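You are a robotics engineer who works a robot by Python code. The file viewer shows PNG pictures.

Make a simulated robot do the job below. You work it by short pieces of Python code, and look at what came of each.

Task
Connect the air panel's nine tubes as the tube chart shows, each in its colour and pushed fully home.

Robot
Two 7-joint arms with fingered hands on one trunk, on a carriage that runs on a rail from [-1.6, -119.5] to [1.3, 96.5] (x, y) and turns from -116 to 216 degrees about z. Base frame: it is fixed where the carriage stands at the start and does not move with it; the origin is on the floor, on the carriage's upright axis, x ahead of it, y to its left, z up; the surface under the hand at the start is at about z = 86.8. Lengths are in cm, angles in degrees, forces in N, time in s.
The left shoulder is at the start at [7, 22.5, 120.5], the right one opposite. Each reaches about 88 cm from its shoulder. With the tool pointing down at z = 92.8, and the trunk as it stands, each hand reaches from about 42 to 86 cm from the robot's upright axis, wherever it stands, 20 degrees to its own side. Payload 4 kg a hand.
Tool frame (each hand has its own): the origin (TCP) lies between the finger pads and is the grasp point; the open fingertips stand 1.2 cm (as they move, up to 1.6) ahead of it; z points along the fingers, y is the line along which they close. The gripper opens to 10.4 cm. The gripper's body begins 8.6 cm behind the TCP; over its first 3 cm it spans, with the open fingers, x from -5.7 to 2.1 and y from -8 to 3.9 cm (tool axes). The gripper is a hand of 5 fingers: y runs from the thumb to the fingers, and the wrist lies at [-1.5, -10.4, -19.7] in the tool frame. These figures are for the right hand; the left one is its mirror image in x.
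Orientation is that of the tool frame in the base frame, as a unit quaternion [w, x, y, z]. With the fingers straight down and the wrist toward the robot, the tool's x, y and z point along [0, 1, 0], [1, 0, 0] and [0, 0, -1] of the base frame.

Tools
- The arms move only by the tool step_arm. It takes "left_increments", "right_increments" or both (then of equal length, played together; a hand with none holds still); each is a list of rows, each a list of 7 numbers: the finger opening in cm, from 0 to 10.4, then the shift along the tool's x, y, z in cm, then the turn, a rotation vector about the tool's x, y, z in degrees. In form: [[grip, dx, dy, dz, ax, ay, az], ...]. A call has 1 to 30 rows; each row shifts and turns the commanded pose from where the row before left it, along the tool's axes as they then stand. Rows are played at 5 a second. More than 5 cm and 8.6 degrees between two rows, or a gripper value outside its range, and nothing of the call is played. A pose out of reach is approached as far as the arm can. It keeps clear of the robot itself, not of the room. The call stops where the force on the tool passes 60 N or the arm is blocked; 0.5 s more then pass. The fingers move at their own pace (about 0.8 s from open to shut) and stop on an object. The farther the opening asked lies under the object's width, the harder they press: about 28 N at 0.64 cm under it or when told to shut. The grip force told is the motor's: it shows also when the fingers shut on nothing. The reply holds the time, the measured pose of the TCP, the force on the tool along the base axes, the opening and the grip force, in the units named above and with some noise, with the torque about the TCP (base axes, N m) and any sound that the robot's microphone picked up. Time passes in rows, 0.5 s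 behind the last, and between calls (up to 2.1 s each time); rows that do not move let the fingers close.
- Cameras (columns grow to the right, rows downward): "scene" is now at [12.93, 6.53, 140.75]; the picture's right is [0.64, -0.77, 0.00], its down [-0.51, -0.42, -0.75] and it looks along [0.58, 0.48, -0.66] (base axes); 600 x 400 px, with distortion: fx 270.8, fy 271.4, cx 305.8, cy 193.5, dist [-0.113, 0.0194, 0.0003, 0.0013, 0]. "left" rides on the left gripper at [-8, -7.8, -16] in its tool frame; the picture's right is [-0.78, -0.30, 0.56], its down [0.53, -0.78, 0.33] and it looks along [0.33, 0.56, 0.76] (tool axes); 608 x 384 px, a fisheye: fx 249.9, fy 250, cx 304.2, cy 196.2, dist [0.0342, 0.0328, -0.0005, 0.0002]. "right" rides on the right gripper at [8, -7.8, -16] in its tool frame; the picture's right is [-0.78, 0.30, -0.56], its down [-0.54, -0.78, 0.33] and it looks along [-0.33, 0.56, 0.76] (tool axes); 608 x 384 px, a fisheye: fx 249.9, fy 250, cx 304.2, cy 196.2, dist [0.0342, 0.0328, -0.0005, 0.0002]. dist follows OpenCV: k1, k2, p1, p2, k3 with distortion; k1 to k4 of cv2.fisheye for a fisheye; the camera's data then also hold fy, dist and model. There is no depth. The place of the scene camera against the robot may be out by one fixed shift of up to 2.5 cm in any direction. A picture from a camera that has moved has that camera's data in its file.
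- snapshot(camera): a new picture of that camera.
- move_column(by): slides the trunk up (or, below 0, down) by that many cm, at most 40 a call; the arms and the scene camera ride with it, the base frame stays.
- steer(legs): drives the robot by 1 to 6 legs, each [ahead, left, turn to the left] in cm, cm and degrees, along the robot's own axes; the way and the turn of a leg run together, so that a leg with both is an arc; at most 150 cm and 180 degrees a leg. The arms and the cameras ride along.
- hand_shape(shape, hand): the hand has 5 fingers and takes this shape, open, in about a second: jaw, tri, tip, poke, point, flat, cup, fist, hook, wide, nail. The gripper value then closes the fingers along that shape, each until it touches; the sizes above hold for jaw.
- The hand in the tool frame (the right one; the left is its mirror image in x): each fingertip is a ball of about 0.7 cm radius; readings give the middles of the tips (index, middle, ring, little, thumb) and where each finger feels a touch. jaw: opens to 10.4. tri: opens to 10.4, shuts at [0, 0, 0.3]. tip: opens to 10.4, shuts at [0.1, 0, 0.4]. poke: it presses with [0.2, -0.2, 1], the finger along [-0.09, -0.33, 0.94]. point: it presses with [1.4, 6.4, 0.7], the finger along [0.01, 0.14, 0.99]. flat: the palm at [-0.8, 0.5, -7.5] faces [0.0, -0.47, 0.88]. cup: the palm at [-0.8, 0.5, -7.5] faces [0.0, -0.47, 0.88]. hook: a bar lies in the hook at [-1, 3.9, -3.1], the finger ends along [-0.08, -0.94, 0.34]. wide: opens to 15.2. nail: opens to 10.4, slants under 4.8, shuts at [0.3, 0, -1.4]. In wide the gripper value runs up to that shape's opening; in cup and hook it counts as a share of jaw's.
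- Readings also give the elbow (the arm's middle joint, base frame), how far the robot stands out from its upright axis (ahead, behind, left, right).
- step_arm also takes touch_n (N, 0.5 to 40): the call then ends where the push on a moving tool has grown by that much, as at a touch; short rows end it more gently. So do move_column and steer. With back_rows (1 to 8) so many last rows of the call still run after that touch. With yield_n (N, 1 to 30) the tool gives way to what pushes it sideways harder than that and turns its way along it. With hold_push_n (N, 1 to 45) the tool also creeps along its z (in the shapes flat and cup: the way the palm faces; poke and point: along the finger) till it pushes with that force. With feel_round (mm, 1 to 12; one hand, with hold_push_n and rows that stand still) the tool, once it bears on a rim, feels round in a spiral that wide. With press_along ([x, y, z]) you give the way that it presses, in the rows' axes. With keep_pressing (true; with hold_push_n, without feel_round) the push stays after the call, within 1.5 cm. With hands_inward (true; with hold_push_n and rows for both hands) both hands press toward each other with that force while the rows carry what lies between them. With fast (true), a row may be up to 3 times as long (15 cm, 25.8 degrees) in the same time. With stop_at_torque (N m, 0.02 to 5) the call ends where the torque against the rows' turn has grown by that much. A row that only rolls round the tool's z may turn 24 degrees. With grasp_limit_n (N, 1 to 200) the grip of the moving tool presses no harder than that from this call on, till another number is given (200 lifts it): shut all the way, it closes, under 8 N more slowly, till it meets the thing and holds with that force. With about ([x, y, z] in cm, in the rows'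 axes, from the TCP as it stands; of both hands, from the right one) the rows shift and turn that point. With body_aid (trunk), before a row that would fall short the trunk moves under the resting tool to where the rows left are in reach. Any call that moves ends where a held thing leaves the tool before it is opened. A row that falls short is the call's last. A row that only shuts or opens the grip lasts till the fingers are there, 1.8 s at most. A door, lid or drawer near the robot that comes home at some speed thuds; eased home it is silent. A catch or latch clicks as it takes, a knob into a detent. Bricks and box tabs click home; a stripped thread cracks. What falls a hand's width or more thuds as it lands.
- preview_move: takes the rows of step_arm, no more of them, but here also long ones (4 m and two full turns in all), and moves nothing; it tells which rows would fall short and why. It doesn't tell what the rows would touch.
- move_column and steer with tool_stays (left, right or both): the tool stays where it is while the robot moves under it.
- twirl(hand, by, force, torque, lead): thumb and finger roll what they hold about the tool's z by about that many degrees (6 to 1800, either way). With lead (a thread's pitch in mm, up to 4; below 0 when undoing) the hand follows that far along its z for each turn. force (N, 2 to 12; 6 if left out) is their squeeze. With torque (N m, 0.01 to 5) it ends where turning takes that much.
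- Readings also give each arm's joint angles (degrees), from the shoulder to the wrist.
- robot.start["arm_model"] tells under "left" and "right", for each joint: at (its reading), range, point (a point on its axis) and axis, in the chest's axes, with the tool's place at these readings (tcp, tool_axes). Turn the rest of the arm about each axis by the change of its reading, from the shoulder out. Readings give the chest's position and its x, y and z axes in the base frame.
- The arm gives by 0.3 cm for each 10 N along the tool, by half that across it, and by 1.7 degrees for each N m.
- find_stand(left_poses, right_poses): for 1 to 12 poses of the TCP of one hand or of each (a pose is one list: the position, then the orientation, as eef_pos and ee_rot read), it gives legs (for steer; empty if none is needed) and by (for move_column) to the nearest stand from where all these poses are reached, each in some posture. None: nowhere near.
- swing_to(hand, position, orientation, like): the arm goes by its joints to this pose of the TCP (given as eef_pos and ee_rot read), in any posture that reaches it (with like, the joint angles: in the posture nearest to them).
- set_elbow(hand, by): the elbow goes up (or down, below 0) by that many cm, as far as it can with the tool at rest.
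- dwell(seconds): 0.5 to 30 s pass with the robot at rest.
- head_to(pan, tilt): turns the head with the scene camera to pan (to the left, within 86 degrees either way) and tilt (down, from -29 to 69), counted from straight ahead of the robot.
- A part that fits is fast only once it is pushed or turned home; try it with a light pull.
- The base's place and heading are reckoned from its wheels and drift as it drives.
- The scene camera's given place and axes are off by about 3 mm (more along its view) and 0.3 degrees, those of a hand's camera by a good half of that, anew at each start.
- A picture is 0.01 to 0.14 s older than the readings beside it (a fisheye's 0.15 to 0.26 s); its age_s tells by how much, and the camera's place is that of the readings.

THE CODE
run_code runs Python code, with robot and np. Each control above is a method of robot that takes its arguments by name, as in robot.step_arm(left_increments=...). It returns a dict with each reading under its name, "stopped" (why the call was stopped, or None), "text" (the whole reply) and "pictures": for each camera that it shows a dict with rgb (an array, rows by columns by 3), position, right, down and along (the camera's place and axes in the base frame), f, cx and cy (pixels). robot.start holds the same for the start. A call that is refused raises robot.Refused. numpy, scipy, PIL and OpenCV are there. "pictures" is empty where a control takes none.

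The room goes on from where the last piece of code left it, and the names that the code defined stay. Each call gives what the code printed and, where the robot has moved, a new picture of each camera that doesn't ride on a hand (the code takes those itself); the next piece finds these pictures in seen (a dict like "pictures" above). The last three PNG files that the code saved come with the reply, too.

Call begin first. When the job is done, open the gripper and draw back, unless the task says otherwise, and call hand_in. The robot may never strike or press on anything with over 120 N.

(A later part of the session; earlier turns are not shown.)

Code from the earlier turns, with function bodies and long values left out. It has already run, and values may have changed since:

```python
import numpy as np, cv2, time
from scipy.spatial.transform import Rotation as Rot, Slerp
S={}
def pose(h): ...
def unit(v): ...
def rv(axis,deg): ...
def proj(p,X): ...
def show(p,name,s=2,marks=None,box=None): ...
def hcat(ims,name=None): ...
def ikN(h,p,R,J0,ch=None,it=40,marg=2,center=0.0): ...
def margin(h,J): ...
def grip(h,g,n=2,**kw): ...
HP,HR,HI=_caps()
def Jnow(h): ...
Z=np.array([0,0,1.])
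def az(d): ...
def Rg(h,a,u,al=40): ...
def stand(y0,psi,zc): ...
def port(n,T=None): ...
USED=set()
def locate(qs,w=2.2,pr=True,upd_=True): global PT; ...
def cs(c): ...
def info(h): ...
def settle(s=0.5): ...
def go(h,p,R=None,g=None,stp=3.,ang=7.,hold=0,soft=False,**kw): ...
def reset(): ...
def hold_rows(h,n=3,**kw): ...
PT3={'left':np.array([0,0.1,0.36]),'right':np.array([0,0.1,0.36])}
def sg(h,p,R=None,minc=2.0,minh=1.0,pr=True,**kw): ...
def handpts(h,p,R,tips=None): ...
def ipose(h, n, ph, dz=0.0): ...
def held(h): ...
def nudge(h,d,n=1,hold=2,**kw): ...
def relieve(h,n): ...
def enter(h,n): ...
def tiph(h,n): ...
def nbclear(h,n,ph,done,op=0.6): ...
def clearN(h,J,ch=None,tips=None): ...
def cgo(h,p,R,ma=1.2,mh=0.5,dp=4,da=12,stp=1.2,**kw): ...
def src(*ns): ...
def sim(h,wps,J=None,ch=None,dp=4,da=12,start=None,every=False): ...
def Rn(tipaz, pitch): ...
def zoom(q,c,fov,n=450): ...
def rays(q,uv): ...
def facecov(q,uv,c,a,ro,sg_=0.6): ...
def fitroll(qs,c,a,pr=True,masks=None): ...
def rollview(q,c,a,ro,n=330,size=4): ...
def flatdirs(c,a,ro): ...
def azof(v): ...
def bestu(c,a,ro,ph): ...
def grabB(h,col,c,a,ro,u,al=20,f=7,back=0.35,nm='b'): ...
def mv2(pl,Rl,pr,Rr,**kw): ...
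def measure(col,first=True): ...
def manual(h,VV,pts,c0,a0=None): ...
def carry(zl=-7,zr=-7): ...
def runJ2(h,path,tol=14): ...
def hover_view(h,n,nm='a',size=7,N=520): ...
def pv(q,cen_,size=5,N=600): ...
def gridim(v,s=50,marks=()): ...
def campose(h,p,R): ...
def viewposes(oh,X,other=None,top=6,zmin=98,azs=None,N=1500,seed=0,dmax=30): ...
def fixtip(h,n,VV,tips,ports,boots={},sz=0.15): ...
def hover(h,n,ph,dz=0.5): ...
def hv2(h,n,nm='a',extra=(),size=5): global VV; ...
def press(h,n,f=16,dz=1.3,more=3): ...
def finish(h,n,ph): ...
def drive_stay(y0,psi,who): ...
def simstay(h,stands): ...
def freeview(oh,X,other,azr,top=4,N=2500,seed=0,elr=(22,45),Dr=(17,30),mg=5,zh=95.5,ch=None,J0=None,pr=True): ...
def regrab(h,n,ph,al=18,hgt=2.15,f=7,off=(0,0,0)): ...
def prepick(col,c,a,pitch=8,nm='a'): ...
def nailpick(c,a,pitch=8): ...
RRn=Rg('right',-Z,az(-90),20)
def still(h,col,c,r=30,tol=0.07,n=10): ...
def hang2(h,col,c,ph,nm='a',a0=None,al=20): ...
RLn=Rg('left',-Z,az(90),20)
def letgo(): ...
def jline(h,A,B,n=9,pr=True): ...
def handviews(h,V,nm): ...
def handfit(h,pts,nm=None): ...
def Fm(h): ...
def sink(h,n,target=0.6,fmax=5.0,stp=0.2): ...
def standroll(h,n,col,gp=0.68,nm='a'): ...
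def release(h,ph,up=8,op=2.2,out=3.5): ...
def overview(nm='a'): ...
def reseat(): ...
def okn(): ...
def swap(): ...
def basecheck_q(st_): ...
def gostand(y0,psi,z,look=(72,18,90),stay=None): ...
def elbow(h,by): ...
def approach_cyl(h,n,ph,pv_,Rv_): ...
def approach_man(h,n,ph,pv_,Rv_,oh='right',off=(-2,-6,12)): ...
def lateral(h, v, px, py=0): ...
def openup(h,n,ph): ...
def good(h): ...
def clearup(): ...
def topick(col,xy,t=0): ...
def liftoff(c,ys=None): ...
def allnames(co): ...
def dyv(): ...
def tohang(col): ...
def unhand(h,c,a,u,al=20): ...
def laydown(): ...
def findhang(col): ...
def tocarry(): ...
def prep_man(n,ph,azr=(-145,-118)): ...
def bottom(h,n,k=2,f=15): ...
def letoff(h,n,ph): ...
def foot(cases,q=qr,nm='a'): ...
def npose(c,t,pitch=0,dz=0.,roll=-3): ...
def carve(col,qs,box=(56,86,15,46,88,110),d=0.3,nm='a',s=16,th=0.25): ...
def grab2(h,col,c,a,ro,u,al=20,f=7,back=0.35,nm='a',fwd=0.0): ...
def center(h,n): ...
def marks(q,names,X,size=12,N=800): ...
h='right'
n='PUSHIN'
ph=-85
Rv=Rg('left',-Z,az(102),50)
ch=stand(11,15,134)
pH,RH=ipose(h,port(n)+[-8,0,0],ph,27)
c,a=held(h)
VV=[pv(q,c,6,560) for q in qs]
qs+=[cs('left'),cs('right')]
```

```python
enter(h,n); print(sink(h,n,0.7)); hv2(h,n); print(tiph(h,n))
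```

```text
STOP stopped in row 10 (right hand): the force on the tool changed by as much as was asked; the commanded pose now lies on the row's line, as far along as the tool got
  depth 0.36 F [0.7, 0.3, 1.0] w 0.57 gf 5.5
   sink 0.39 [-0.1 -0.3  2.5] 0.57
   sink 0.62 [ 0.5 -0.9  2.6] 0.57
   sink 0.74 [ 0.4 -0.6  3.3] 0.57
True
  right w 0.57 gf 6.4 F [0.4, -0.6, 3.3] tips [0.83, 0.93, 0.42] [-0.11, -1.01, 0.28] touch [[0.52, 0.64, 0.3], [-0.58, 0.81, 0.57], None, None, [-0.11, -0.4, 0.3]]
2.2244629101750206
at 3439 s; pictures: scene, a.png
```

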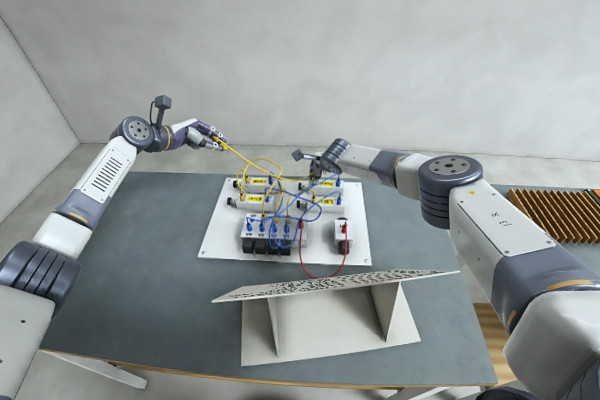

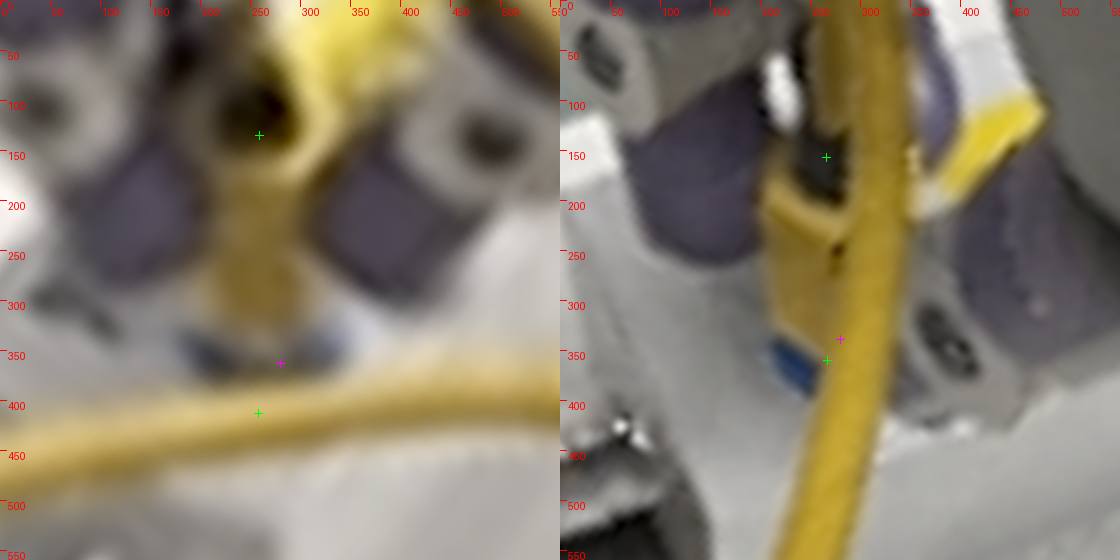

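```python
ok=press(h,n,f=16,dz=1.1); print(ok); hv2(h,n)
```

```text
shove: tips 2.22 -> 1.94 F [-3.6, -1.4, 15.2] w 0.5 gf 15.9
  more: tips 1.78 F [-3.5, -1.1, 16.4] w 0.5
  more: tips 1.64 F [-4.7, -1.1, 18.3] w 0.56
SOUND: heard: snap
  more: tips 1.12 F [-6.3, -2.0, 14.9] w 0.58
True
  right w 0.58 gf 15.7 F [-6.3, -2.0, 14.9] tips [0.85, 0.61, 0.26] [-0.23, -0.84, 0.28] touch [[0.51, 0.38, 0.2], [-0.7, 0.84, 0.83], None, None, [-0.22, -0.41, 0.13]]
at 3442 s; pictures: scene, a.png
```

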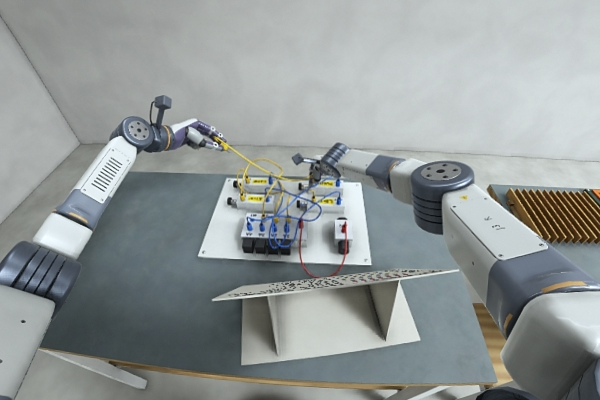

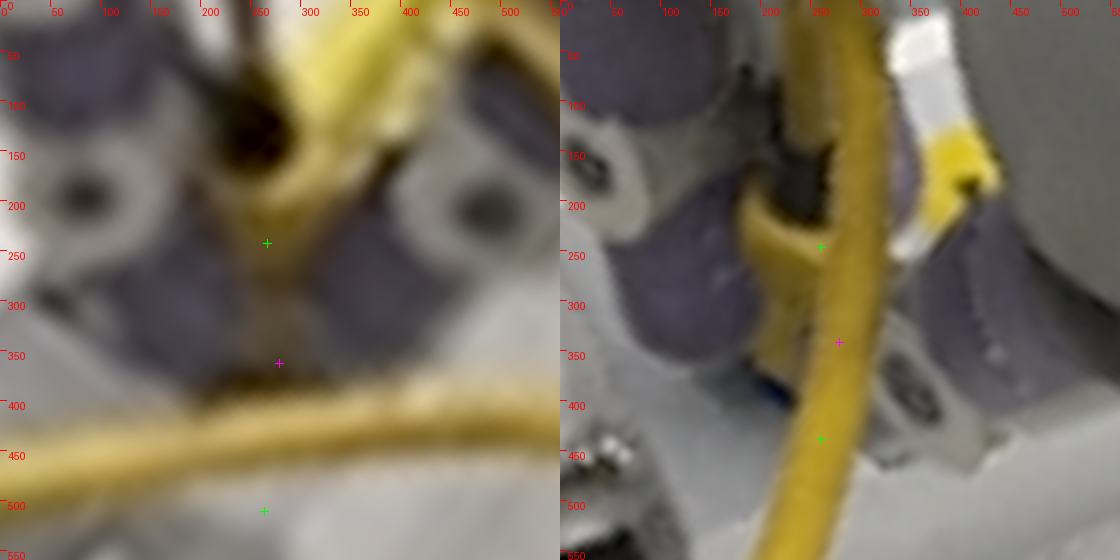

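```python
relieve(h,n); nudge(h,[0,0,min(0.6,max(Fm(h)[2],0)/28)],hold=2); print(Fm(h)); hold_rows(h,1,grasp_limit_n=7)
for g_ in (1.2,2.2): grip(h,g_,2)
reset(); p,R=pose(h); go(h,p+1.0*Z+0.4*az(ph),R,stp=0.3,hold=2); settle(); print(standroll(h,n,'yellow',gp=0.15))
```

```text
relieve [-0.2  -0.09] [-1.2, -0.7, 15.4]
[0.4 1.1 6.2]
   view 0 n 206 best 57.0 contrast 1.86
  off [ 0.1  -0.09  0.07] flats toward [-57, -117]
   view 0 n 38 best 9.0 contrast 5.13
  off [-0.13 -0.06 -0.01] flats toward [-69, -129]
[np.float64(57.0), np.float64(9.0)]
at 3450 s; pictures: scene, a.png
```

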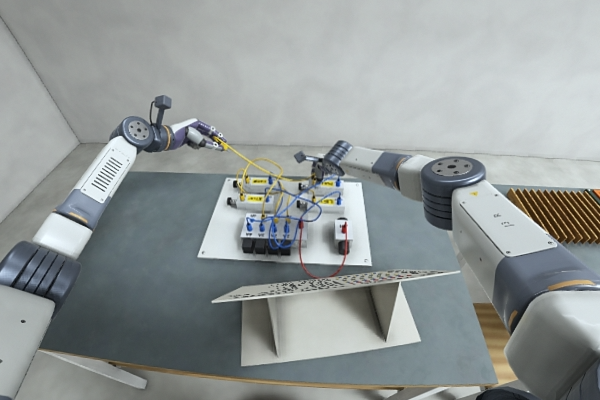

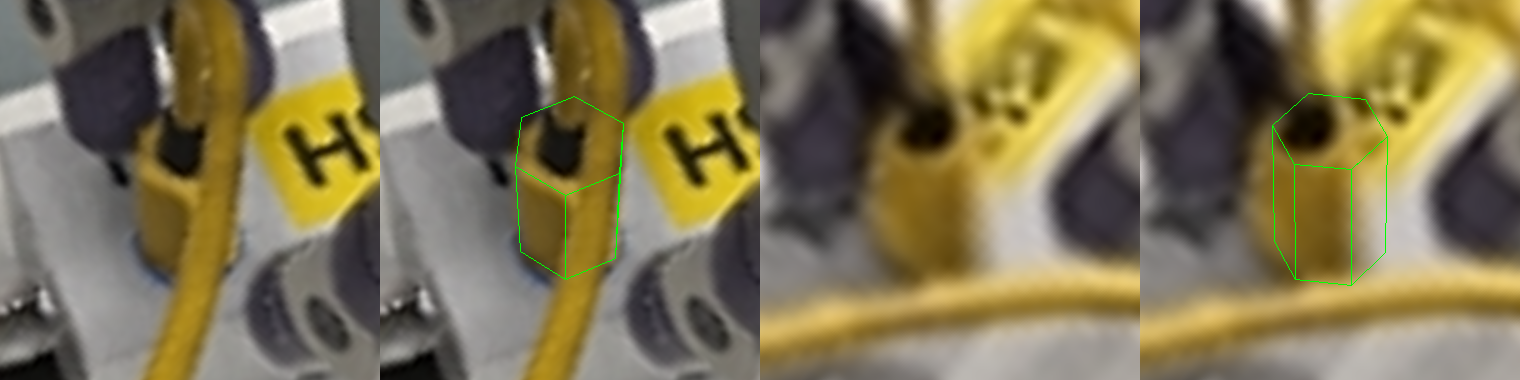

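```python
ph=-114; R=Rg(h,-Z,az(ph),18); p=port(n)+1.8*Z-R@PT3[h]; sim(h,[(p,R),(p-0.5*Z,R),(p+8*Z+3.5*az(ph),R)])
regrab(h,n,ph,hgt=1.85,off=(0.06,0,0)); hold_rows(h,2,grasp_limit_n=17); print(tiph(h,n))
for i in range(6):
    F=Fm(h); lat=np.clip(F[:2]/40,-0.08,0.08); r=nudge(h,[lat[0],lat[1],-0.25],hold=2); print(S[h+'_ft_force'],round(tiph(h,n),2),S[h+'_grip_width'])
    if tiph(h,n)<1.2 or S[h+'_ft_force'][2]>15.5: break
hv2(h,n)
```

```text
[81.1 10.5 92.5] arm 7.1 hand 0.7 marg 34 err 0.00 [  73.   16. -102.   41. -130.   42.  -83.] elbow [ 45. -10. 124.] wrist [ 69.   8. 111.]
[81.1 10.5 92. ] arm 6.9 hand 0.2 marg 34 err 0.00 [  72.   16. -102.   40. -130.   41.  -84.] elbow [ 45. -10. 123.] wrist [ 69.   8. 110.]
[ 79.7   7.3 100.5] arm 8.5 hand 3.0 marg 33 err 0.00 [  81.   29. -102.   62. -130.   51.  -81.] elbow [ 46. -17. 129.] wrist [ 67.   5. 119.]
  right w 0.1 gf 7.0 F [1.5, -2.0, -0.4] tips [1.03, 0.93, 0.47] [-0.03, -1.13, 0.39] touch [[0.8, 0.54, 0.45], [-0.48, 0.72, 0.78], None, None, [0.02, -0.65, 0.45]]
1.7890442919572962
[0.1, -0.9, 4.6] 1.73 0.02
[0.0, -0.5, 7.6] 1.7 0.03
[-1.2, 0.1, 12.1] 1.73 0.04
[-1.3, -0.5, 14.2] 1.67 0.04
[0.0, -0.5, 15.8] 1.65 0.05
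  right w 0.05 gf 17.2 F [0.0, -0.5, 15.8] tips [0.75, 0.83, 0.54] [-0.01, -0.91, 0.38] touch [[0.59, 0.54, 0.4], [-0.47, 0.67, 0.76], None, None, [-0.21, -0.63, 0.29]]
at 3459 s; pictures: scene, a.png
```

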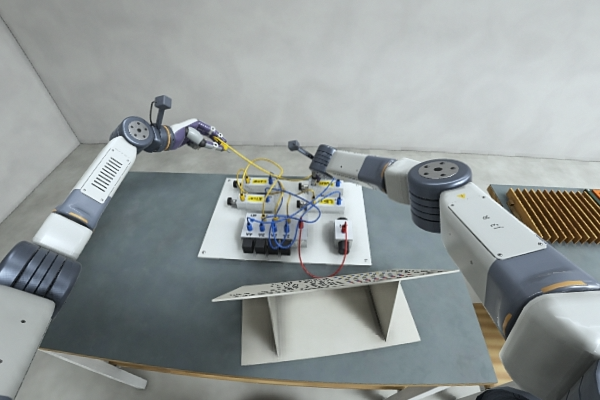

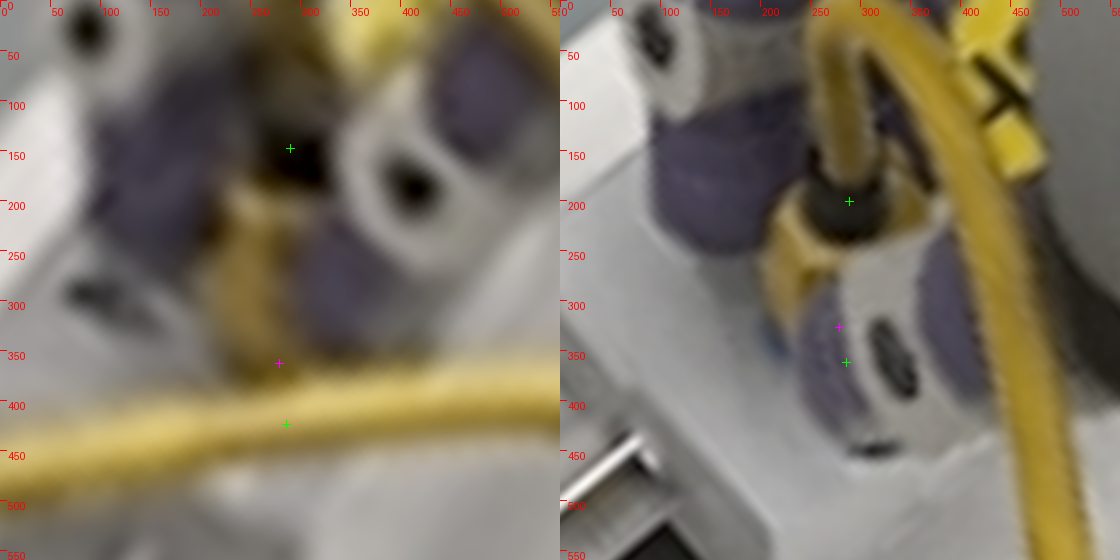

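```python
nudge(h,[0,0,0.7],hold=1); print(Fm(h)); hold_rows(h,1,grasp_limit_n=7); release(h,ph); USED.add(n); settle(); ql=cs('left'); qr=cs('right'); info('left'); print(S['right_ft_force'])
hcat([show(ql,None,1.3),show(qr,None,1.3)],'b')
```

```text
[1.7 1.2 6.1]
  left w 0.69 gf 6.1 F [0.6, 0.5, 0.3] tips [-0.86, 0.89, 0.45] [0.1, -1.17, 0.27] touch [[-0.59, 0.52, 0.29], [0.57, 0.52, 0.51], None, None, [-0.17, -0.67, 0.3]]
[0.4, -0.3, 0.1]
at 3469 s; pictures: scene, b.png
```

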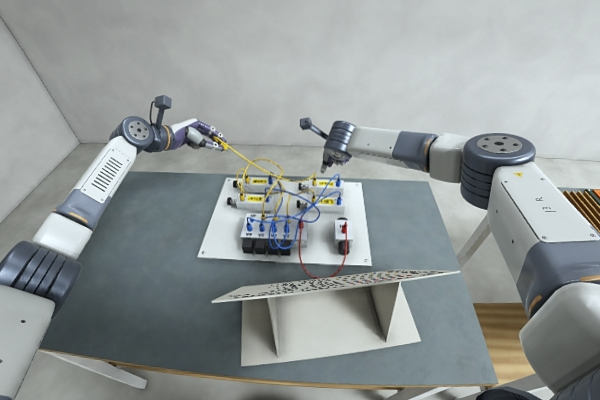

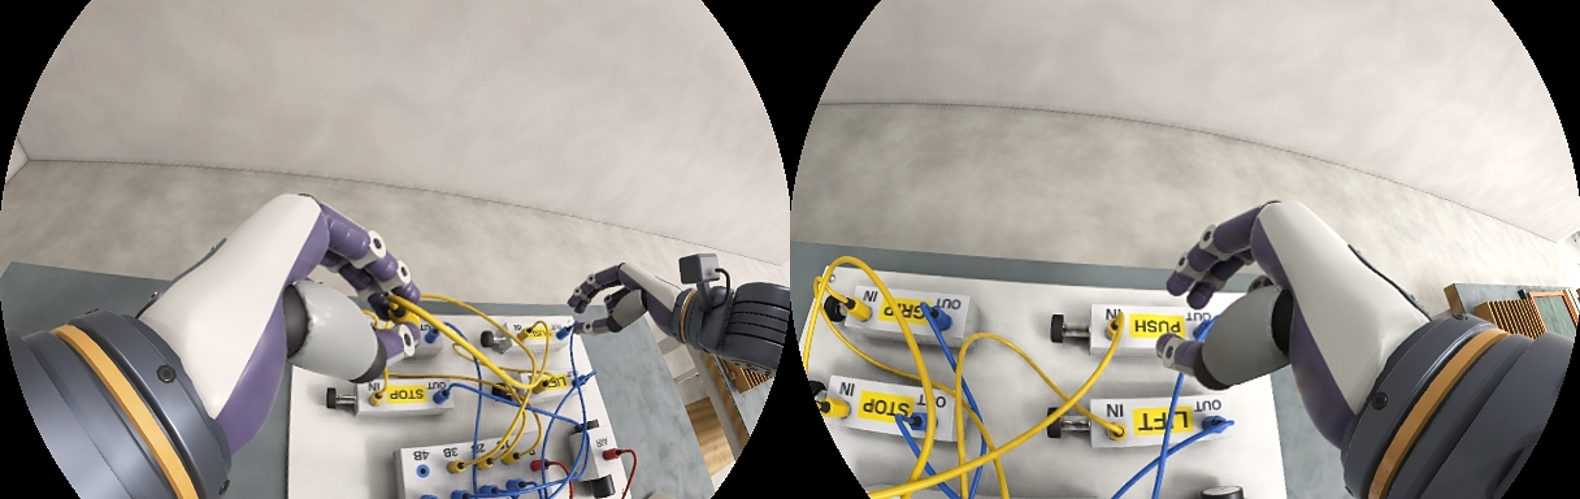

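```python
p,R=pose('right'); sg('right',p+[-3,-1,9],R,touch_n=5,pr=False); sg('right',[69,3,119],RRn,pr=False)
sg('left',[67,33,112],Rg('left',-Z,az(85),28),stp=1.0,touch_n=4); info('left')
gostand(8,3,133,look=(66,22,90),stay='left'); h='left'; n='4B'; ph=55
print([ (f_,np.round(nbclear(h,n,f_,['2B','3A','3B','4A']),2).tolist()) for f_ in (30,40,50,60,70,80)])
sg('left',*ipose('left',n,ph,14),stp=1.0,touch_n=4); info('left')
VA=freeview('right',port(n)+Z,ipose('left',n,ph,0.5),(-160,-115),top=6,zh=104,elr=(30,55),Dr=(17,34),N=8000)
hcat([show(cs(k),None,1.3) for k in ('left','right')],'a')
```

```text
left at [ 66.8  32.8 112.1] arm clr 20.5 chart marg 47 [ 67.  24. -56.  66.  76. -60.  20.]
  left w 0.69 gf 5.4 F [-0.5, 0.3, -0.8] tips [-0.86, 0.89, 0.45] [0.1, -1.17, 0.27] touch [[-0.64, 0.49, 0.32], [0.6, 0.5, 0.54], None, None, [-0.06, -0.71, 0.32]]
  base clr 12.9
base [0.23 9.41 3.3 ] chest [0.1, 9.72, 134.06]
base [0.14 8.3  2.9 ] chest [0.07, 8.34, 133.98]
[(30, [0.6, 0.87]), (40, [0.76, 1.15]), (50, [0.95, 1.47]), (60, [0.68, 1.26]), (70, [0.34, 0.75]), (80, [-0.01, 0.24])]
  left at [ 64.4  29.3 108.1] arm clr 18.1 chart marg 51 [ 61.  39. -52.  76.  85. -64.  -9.]
  left w 0.69 gf 5.1 F [-0.4, -0.6, 0.6] tips [-0.86, 0.89, 0.45] [0.1, -1.17, 0.27] touch [[-0.67, 0.48, 0.34], [0.6, 0.45, 0.51], None, None, [-0.05, -0.75, 0.28]]
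   [ 73.  20. 107.] z [ 0.7  0.1 -0.7] az -118 el 46 D 28 arm 15.7 gap 6.1 [  93.    8. -121.   67. -148.    6. -154.]
   [ 74.  17. 106.] z [ 0.6 -0.1 -0.8] az -127 el 54 D 26 arm 13.7 gap 9.2 [  89.   10. -112.   70. -151.   30. -137.]
   [ 72.  21. 106.] z [ 0.5  0.3 -0.8] az -115 el 45 D 28 arm 13.5 gap 5.7 [  89.   10. -118.   62. -149.   -9. -142.]
   [ 72.  15. 106.] z [ 0.5 -0.2 -0.8] az -133 el 54 D 27 arm 14.1 gap 10.3 [  90.   11. -112.   77. -153.   44. -128.]
   [ 67.  17. 106.] z [ 0.5 -0.3 -0.8] az -160 el 53 D 27 arm 14.0 gap 6.1 [  92.    4. -114.   82. -149.   63. -120.]
   [ 66.  18. 109.] z [ 0.7 -0.4 -0.7] az -156 el 48 D 28 arm 13.0 gap 7.2 [  96.    4. -117.   86. -154.   61. -130.]
at 3489 s; pictures: scene, a.png
```

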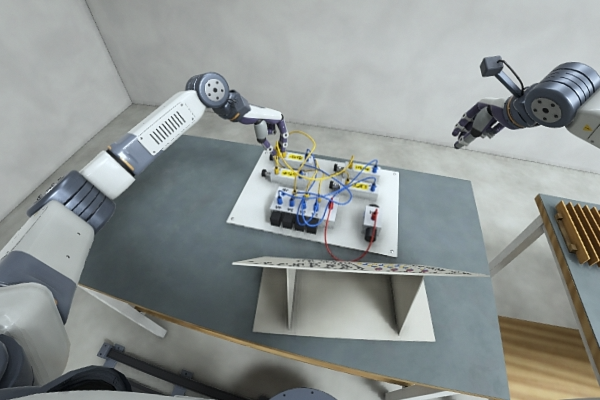

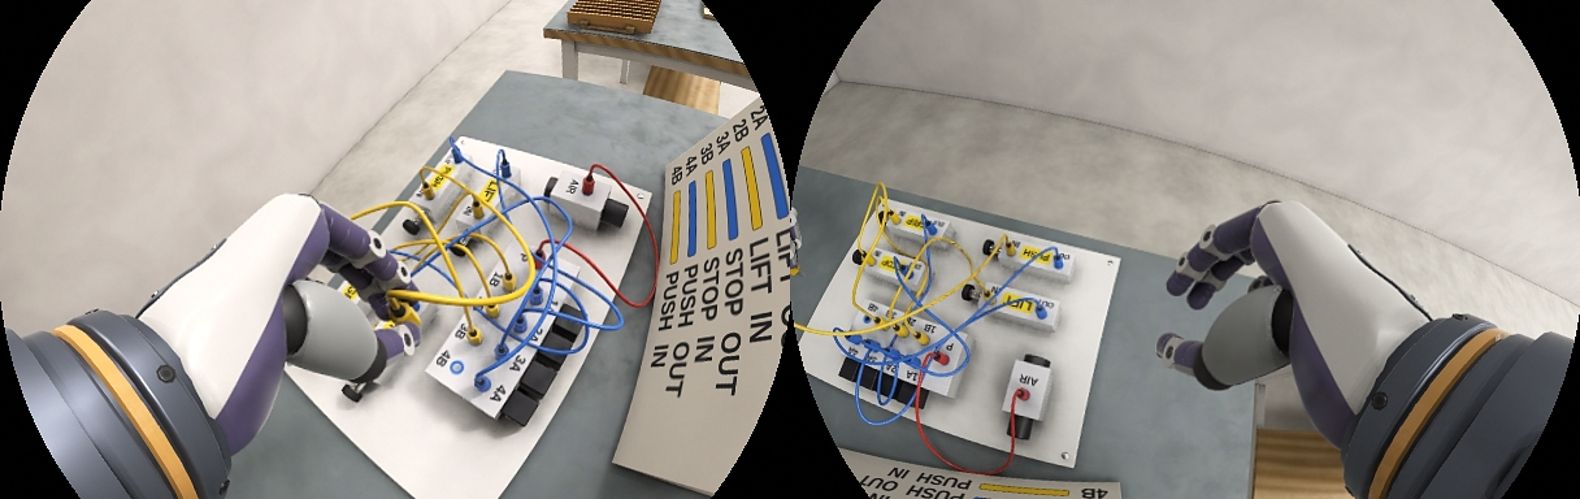

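```python
approach_man(h,n,ph,*VA[3])
```

```text
right at [ 72.1  14.9 106.3] arm clr 12.3 chart marg 10 [  87.   12. -108.   76. -154.   45. -132.]
panel [ 0.06  0.03 -0.07] 3 rms 0.055
  left w 0.69 gf 5.5 F [-1.0, -0.4, -0.8] tips [-0.86, 0.89, 0.45] [0.1, -1.17, 0.27] touch [[-0.75, 0.54, 0.33], [0.6, 0.41, 0.56], None, None, [-0.11, -0.72, 0.28]]
at 3506 s; pictures: scene, a.png, b.png
```

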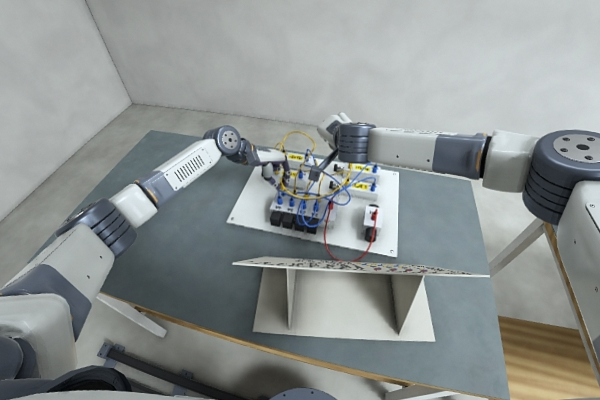

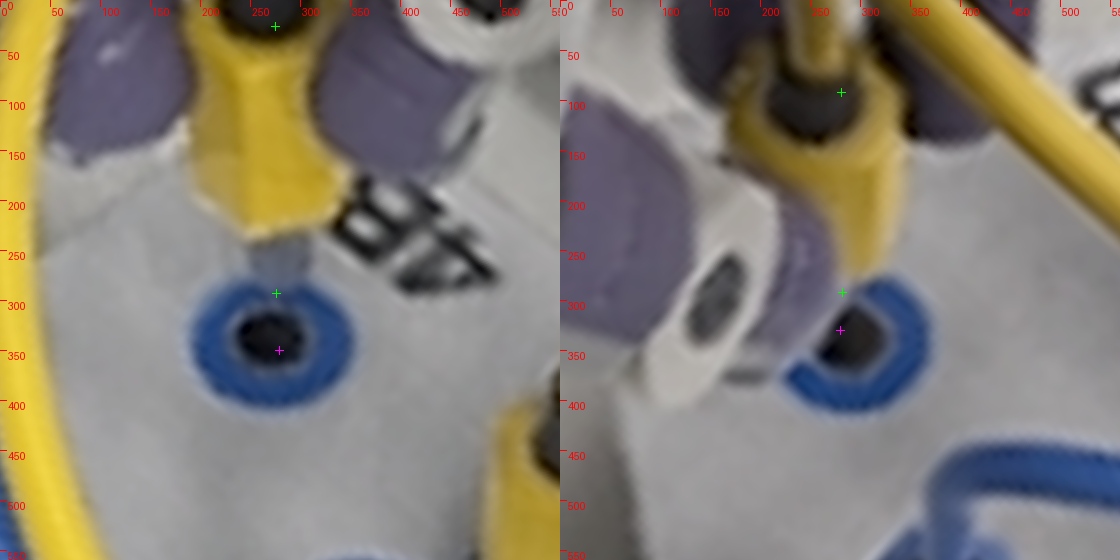

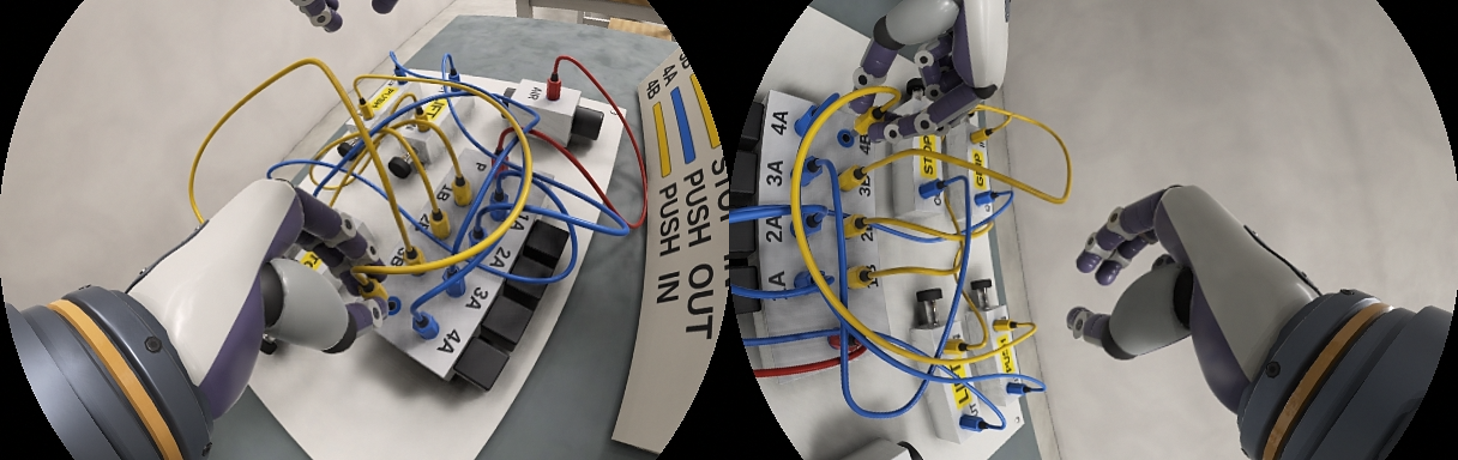

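```python
fixtip(h,n,VV,{0:(281,268)},{0:(271,339),1:(290,341)},{0:(262,8),1:(252,105)},sz=0.3)
hover(h,n,ph,0.35); center(h,n); hv2(h,n)
```

```text
tip moved [ 0.3   0.13 -0.2 ] boot [ 0.16  0.24 -0.21] tip-port [0.25 0.12 0.75] tilt [ 0.04 -0.03] res [-0.0, 0.0, -0.3, -0.4, 0.6, 0.0]
  left w 0.69 gf 5.5 F [-0.5, 0.0, 0.0] tips [-0.86, 0.89, 0.45] [0.1, -1.17, 0.27] touch [[-0.74, 0.51, 0.34], [0.6, 0.42, 0.46], None, None, [-0.11, -0.75, 0.36]]
at 3510 s; pictures: scene, a.png
```

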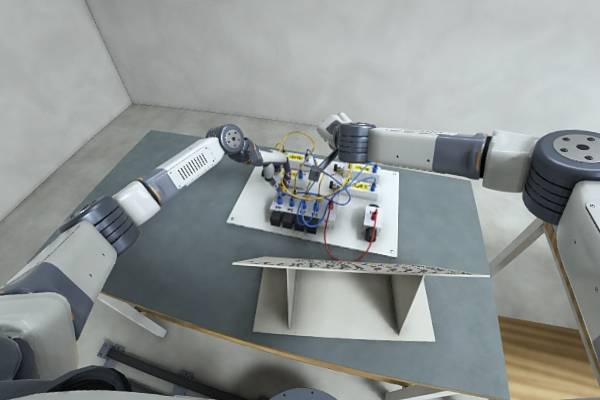

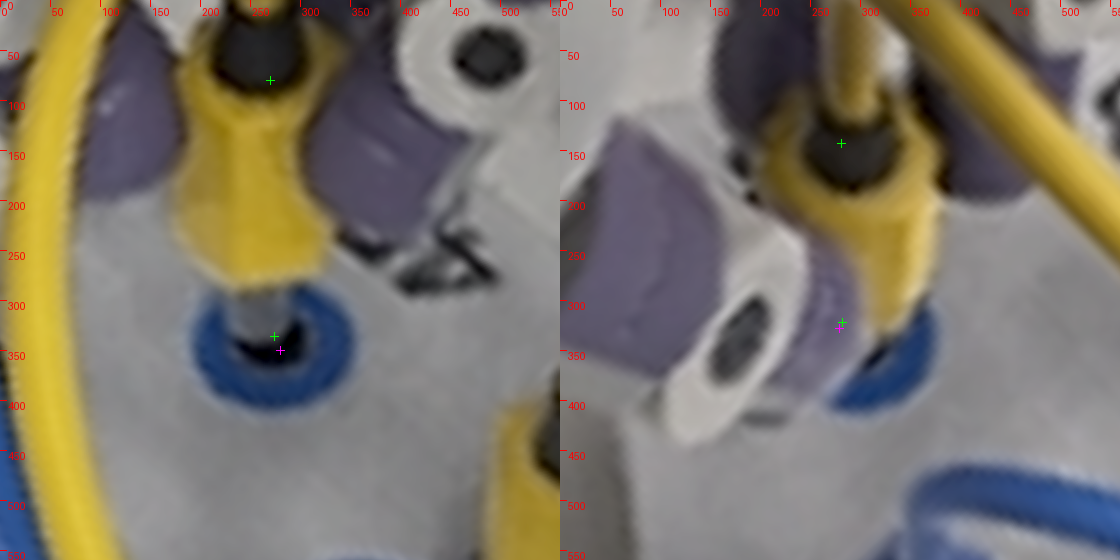

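```python
fixtip(h,n,VV,{0:(258,317)},{0:(271,339),1:(295,342)},{0:(258,62),1:(292,153)},sz=0.3)
c,a=held(h); e=port(n)-(c+2.5*a); nudge(h,[0.8*e[0],0.8*e[1],0],hold=3); hv2(h,n,'b')
enter(h,n); print(sink(h,n,0.7)); hv2(h,n); print(tiph(h,n))
```

```text
tip moved [-0.01  0.08  0.05] boot [0.01 0.04 0.05] tip-port [-0.1   0.07  0.37] tilt [-0.    0.01] res [0.0, 0.0, 0.2, -0.1, -0.0, 0.2]
  left w 0.69 gf 5.3 F [-0.1, 0.2, -0.7] tips [-0.86, 0.89, 0.45] [0.1, -1.17, 0.27] touch [[-0.71, 0.45, 0.35], [0.64, 0.41, 0.43], None, None, [-0.07, -0.75, 0.29]]
  depth 0.38 F [-0.2, 0.2, 3.3] w 0.75 gf 5.5
   sink 0.48 [-0.4  0.4  4.7] 0.76
   sink 0.65 [ 0.  -0.1  3.6] 0.76
   sink 0.68 [0.  0.4 4.1] 0.75
True
  left w 0.75 gf 5.2 F [0.0, 0.4, 4.1] tips [-0.86, 0.89, 0.45] [0.14, -1.21, 0.2] touch [[-0.66, 0.51, 0.28], [0.66, 0.49, 0.59], None, None, [-0.11, -0.71, 0.33]]
2.3777729340912828
at 3516 s; pictures: scene, b.png, a.png
```

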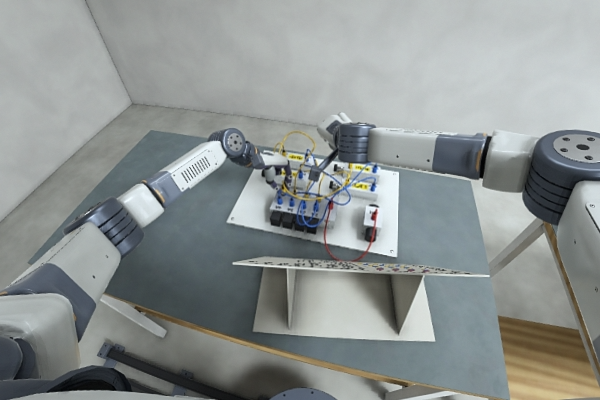

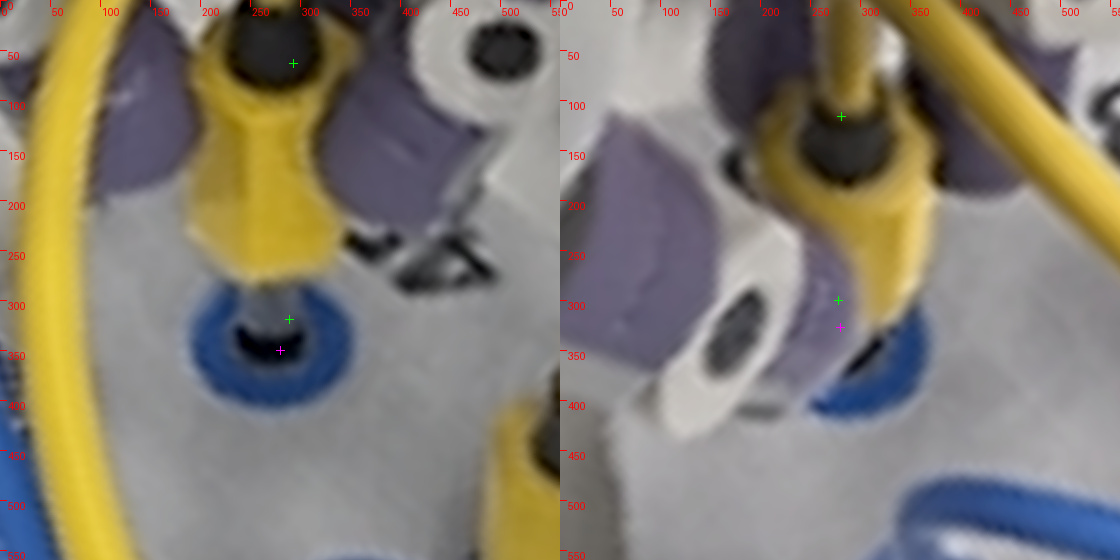

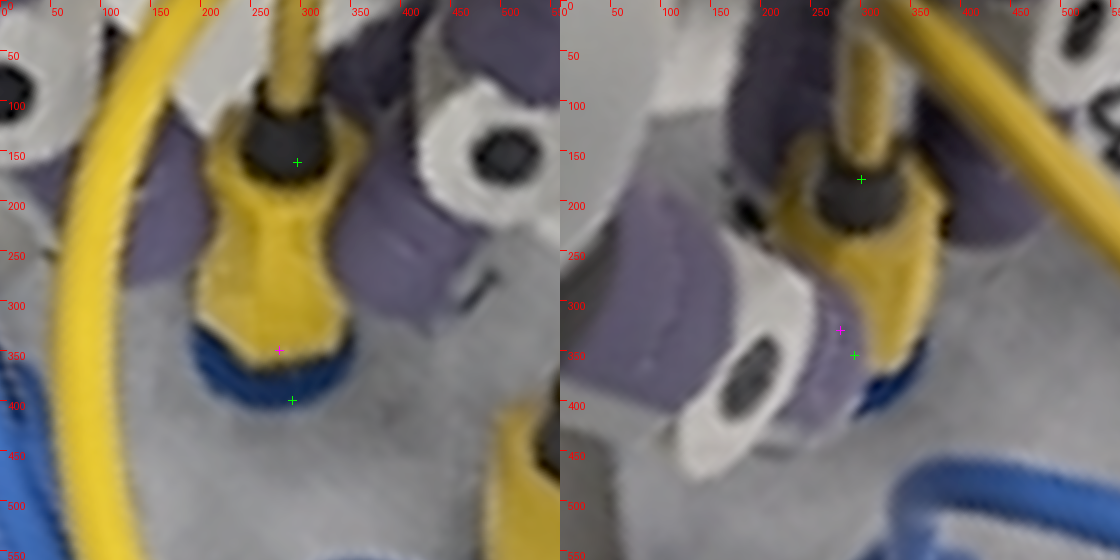

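```python
ok=press(h,n,f=19,dz=1.1); print(ok); hv2(h,n)
```

```text
shove: tips 2.38 -> 1.96 F [-2.0, 3.5, 14.7] w 0.55 gf 18.9
SOUND: heard: snap
  more: tips 1.50 F [-2.0, 4.0, 12.9] w 0.56
True
  left w 0.56 gf 19.2 F [-2.0, 4.0, 12.9] tips [-0.88, 0.85, 0.44] [0.04, -1.11, 0.19] touch [[-0.73, 0.51, 0.27], [0.54, 0.41, 0.9], None, None, [-0.2, -0.63, 0.31]]
at 3519 s; pictures: scene, a.png
```

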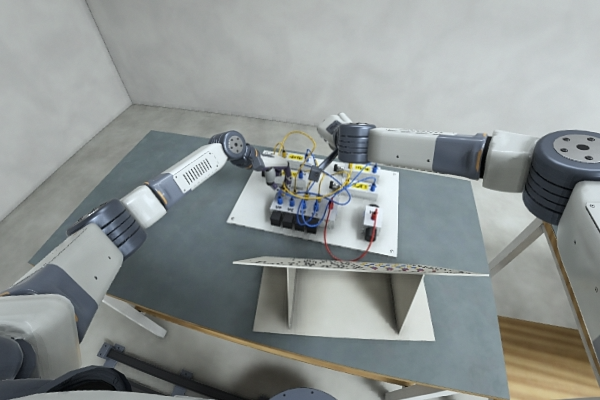

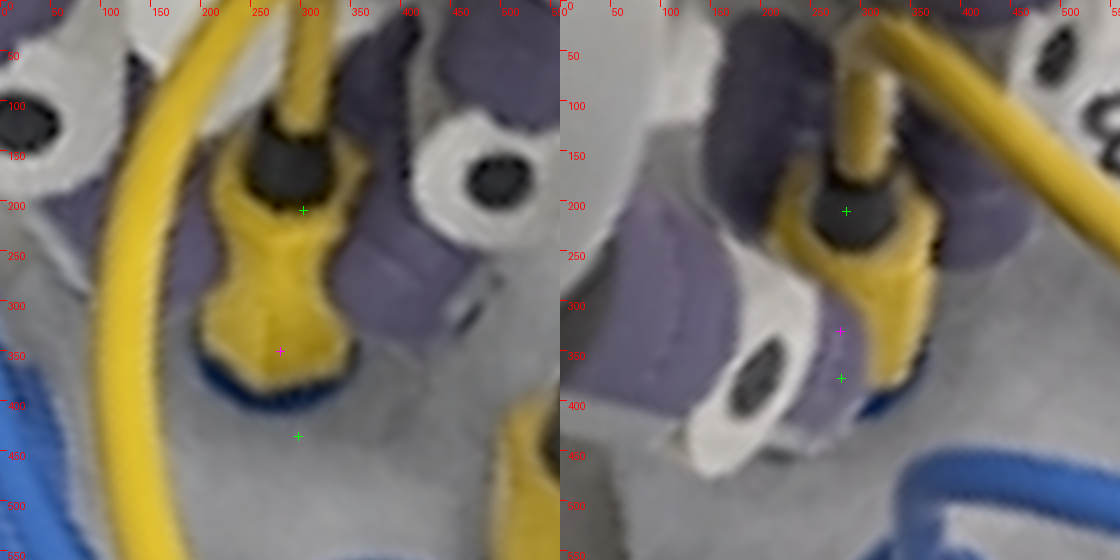

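```python
relieve(h,n); ims=[]
def pic(k='right'): return gridim(pv(cs(k),port(n)+1.1*Z,4,400))
ims.append(pic())
for i in range(4):
    F=Fm(h)
    if tiph(h,n)<1.15 or F[2]>21: break
    lat=np.clip(F[:2]/40,-0.06,0.06); r=nudge(h,[lat[0],lat[1],-0.2],hold=3); print(S[h+'_ft_force'],round(tiph(h,n),2),S[h+'_grip_width']); ims.append(pic())
hcat(ims[:1]+ims[-3:],'a')
```

```text
relieve [-0.09  0.18] [-1.2, 0.3, 11.9]
[0.9, 1.4, 12.3] 1.47 0.56
[-0.2, 0.5, 14.1] 1.45 0.59
[1.2, 2.3, 17.6] 1.41 0.5
[0.2, 2.2, 18.0] 1.23 0.47
at 3523 s; pictures: scene, a.png
```

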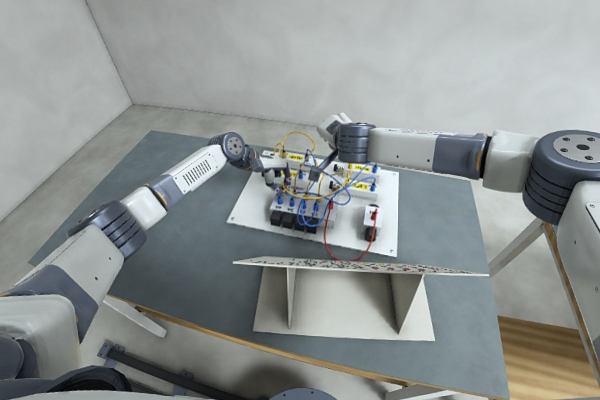

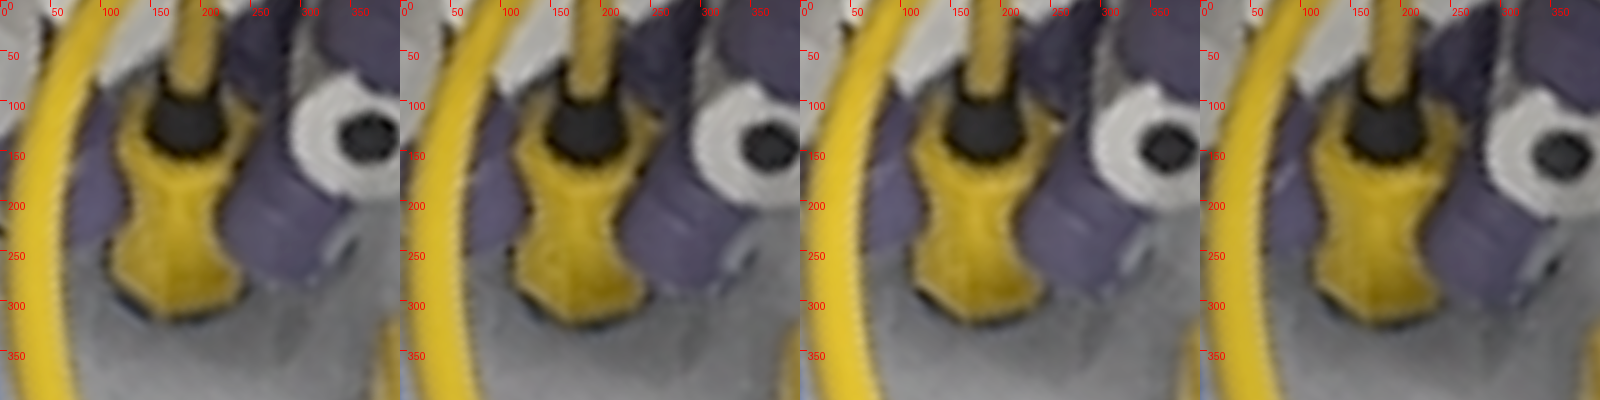

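```python
nudge(h,[0,0,0.75],hold=1); print(Fm(h)); hold_rows(h,1,grasp_limit_n=7); release(h,ph); USED.add(n); settle(); print(S['left_ft_force'],sorted(USED))
hcat([marks(cs(k),['4A','4B','3A','3B','2A','2B'],port('3A')+[1.5,1.5,1.2],N=640) for k in ('right',)]+[show(cs('left'),None,1.4)],'b')
```

```text
[2.3 1.1 6.9]
  off by [-0.17 -0.06 -0.62] 0.6 [57.5, 33.4, -51.7, 60.5, 85.1, -61.8, -22.3]
[-0.7, 0.2, 0.6] ['1A', '1B', '2A', '2B', '3A', '3B', '4A', '4B', 'AIR', 'GRIPIN', 'GRIPOUT', 'LIFTIN', 'LIFTOUT', 'P', 'PUSHIN', 'PUSHOUT', 'STOPIN', 'STOPOUT']
at 3533 s; pictures: scene, b.png
```

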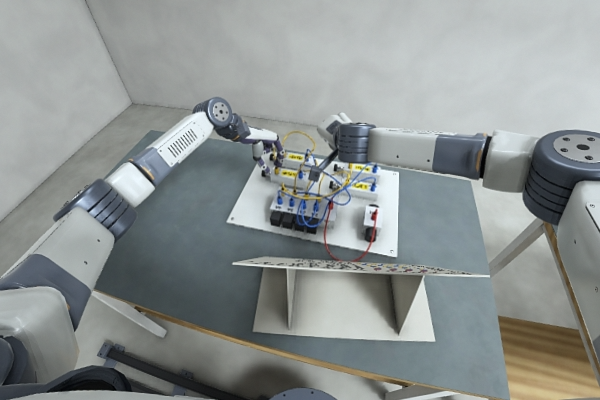

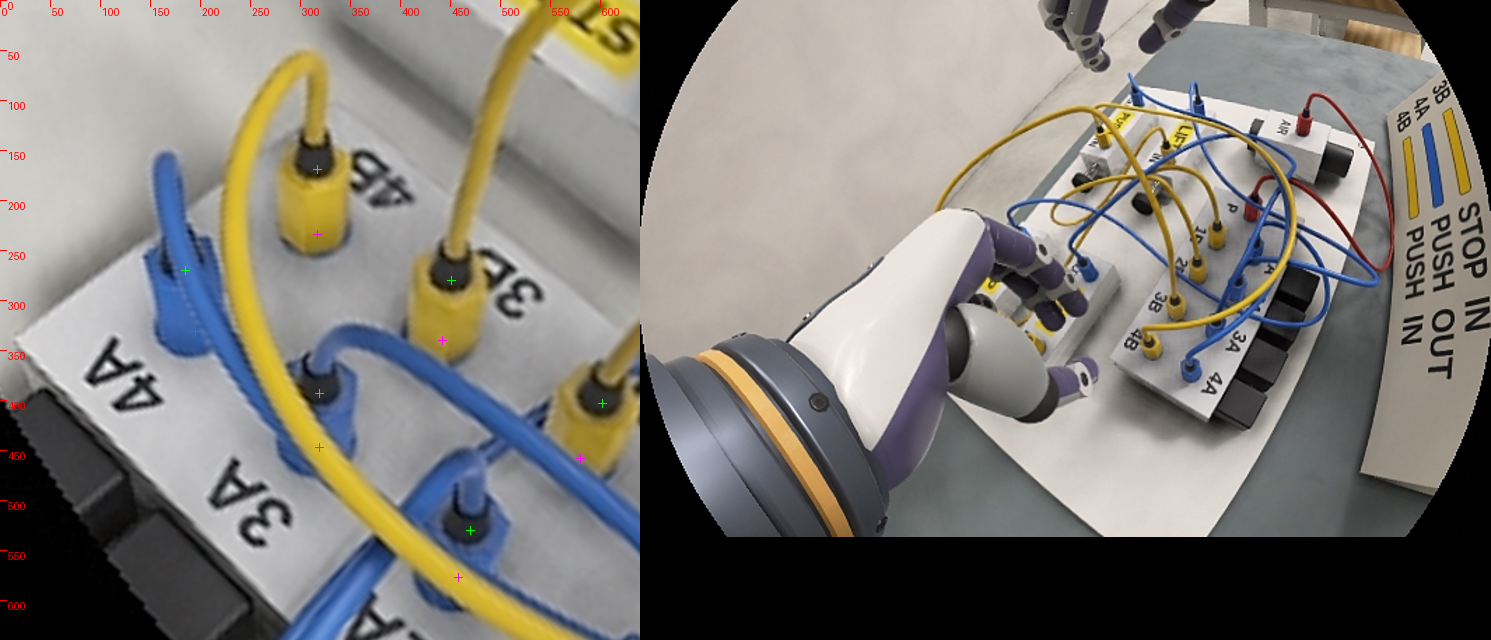

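```python
p,R=pose('left'); sg('left',p+[-3,7,5],R,pr=False,touch_n=4); p,R=pose('right'); sg('right',p+[0,-2,10],R,pr=False,touch_n=4)
sg('left',[63,46,113],Rg('left',-Z,az(85),22)); sg('right',[68,-6,118],Rg('right',-Z,az(-80),15)); settle(); overview()
def lowview(oh,X,azr,top=4,N=6000,seed=0,elr=(10,28),Dr=(13,26),ch=None,J0=None,dJ=110):
    rs=np.random.RandomState(seed); s=1 if oh=='left' else -1; J0=Jnow(oh) if J0 is None else J0; out=[]
    cl=np.array([-8*s,-7.8,-16]); alg=unit([.33*s,.56,.76]); ri=unit([-.78,-.30*s,.56*s]); ri=unit(ri-alg*(ri@alg)); dn=np.cross(alg,ri)
    for i in range(N):
        A=rs.uniform(*azr); el=rs.uniform(*elr); D=rs.uniform(*Dr); d=-(np.cos(np.radians(el))*az(A)+np.sin(np.radians(el))*Z); frm=X-D*d
        w=unit(alg+s*rs.uniform(0.3,1.2)*ri+rs.uniform(-0.45,0.45)*dn); R=rv(d,rs.uniform(0,360))@Rot.align_vectors([d],[w])[0].as_matrix(); p=frm-R@cl
        P=handpts(oh,p,R); lo=P[:,2]-HR
        over=(P[:,0]>48-HR)&(P[:,0]<88+HR)&(P[:,1]>-5-HR)&(P[:,1]<42+HR)
        if lo.min()<90 or (over.any() and lo[over].min()<109): continue
        out.append((D+0.25*el,p,R,A,el,D))
    out.sort(key=lambda o:o[0]); res=[]
    for o in out[:400]:
        J,e,_=ikN(oh,o[1],o[2],J0,ch=ch,it=25); ca,chh=[v[0] for v in clearN(oh,J[0],ch)]
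        if e[0]>0.05 or margin(oh,J[0])<10 or ca<4.5 or chh<4 or np.abs(J[0]-J0).max()>dJ: continue
        res.append((o[1],o[2])); print('  ',np.round(o[1]),'z',np.round(o[2][:,2],1),'az %.0f el %.0f D %.0f'%o[3:],'arm %.1f hand %.1f'%(ca,chh),np.round(J[0]))
        if len(res)>=top: break
    print('  cands',len(out)); return res
print('L'); VL=lowview('left',np.array([66,28,91.]),(80,150),Dr=(15,32))
print('R'); VR=lowview('right',np.array([70,5,91.]),(-150,-70),Dr=(13,30))
```

```text
left at [ 63.   46.  113.1] arm clr 23.4 chart marg 51 [ 58.  56. -45.  79.  84. -64.  11.]
  right at [ 68.2  -6.1 118. ] arm clr 21.9 chart marg 36 [  97.   45.  -94.   87.  -98.   53. -136.]
L
   [69. 47. 98.] z [ 0.9 -0.1 -0.5] az 136 el 15 D 24 arm 8.9 hand 8.7 [ 41.  51. -70.  63.  56.  36.  -2.]
   [68. 46. 97.] z [ 0.8 -0.1 -0.6] az 136 el 15 D 24 arm 10.5 hand 8.5 [ 49.  52. -82.  65.  57.  34.  -6.]
   [65. 44. 93.] z [ 0.7 -0.3 -0.6] az 144 el 16 D 25 arm 5.9 hand 4.0 [ 36.  50. -69.  67.  61.  33.  14.]
   [65. 49. 97.] z [ 0.8 -0.  -0.5] az 142 el 15 D 27 arm 8.6 hand 8.4 [ 14.  44. -27.  74.  29.  20.   8.]
  cands 161
R
   [76. -9. 94.] z [ 0.6  0.4 -0.7] az -123 el 15 D 24 arm 9.7 hand 5.7 [  56.   35.  -86.   47. -152.  -33. -154.]
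   [ 77. -10.  94.] z [ 0.6  0.3 -0.8] az -120 el 20 D 24 arm 11.0 hand 6.1 [  75.   30. -127.   46. -121.  -35. -160.]
   [ 80. -11.  97.] z [ 0.7  0.4 -0.6] az -113 el 20 D 25 arm 7.2 hand 9.0 [  60.   28.  -91.   31. -146.  -44. -148.]
   [56. -8. 96.] z [-0.3  0.9 -0. ] az -86 el 19 D 25 arm 7.0 hand 4.3 [ 66.  26. -96.  28. -40. 100. -99.]
  cands 239
at 3547 s; pictures: scene, a.png
```

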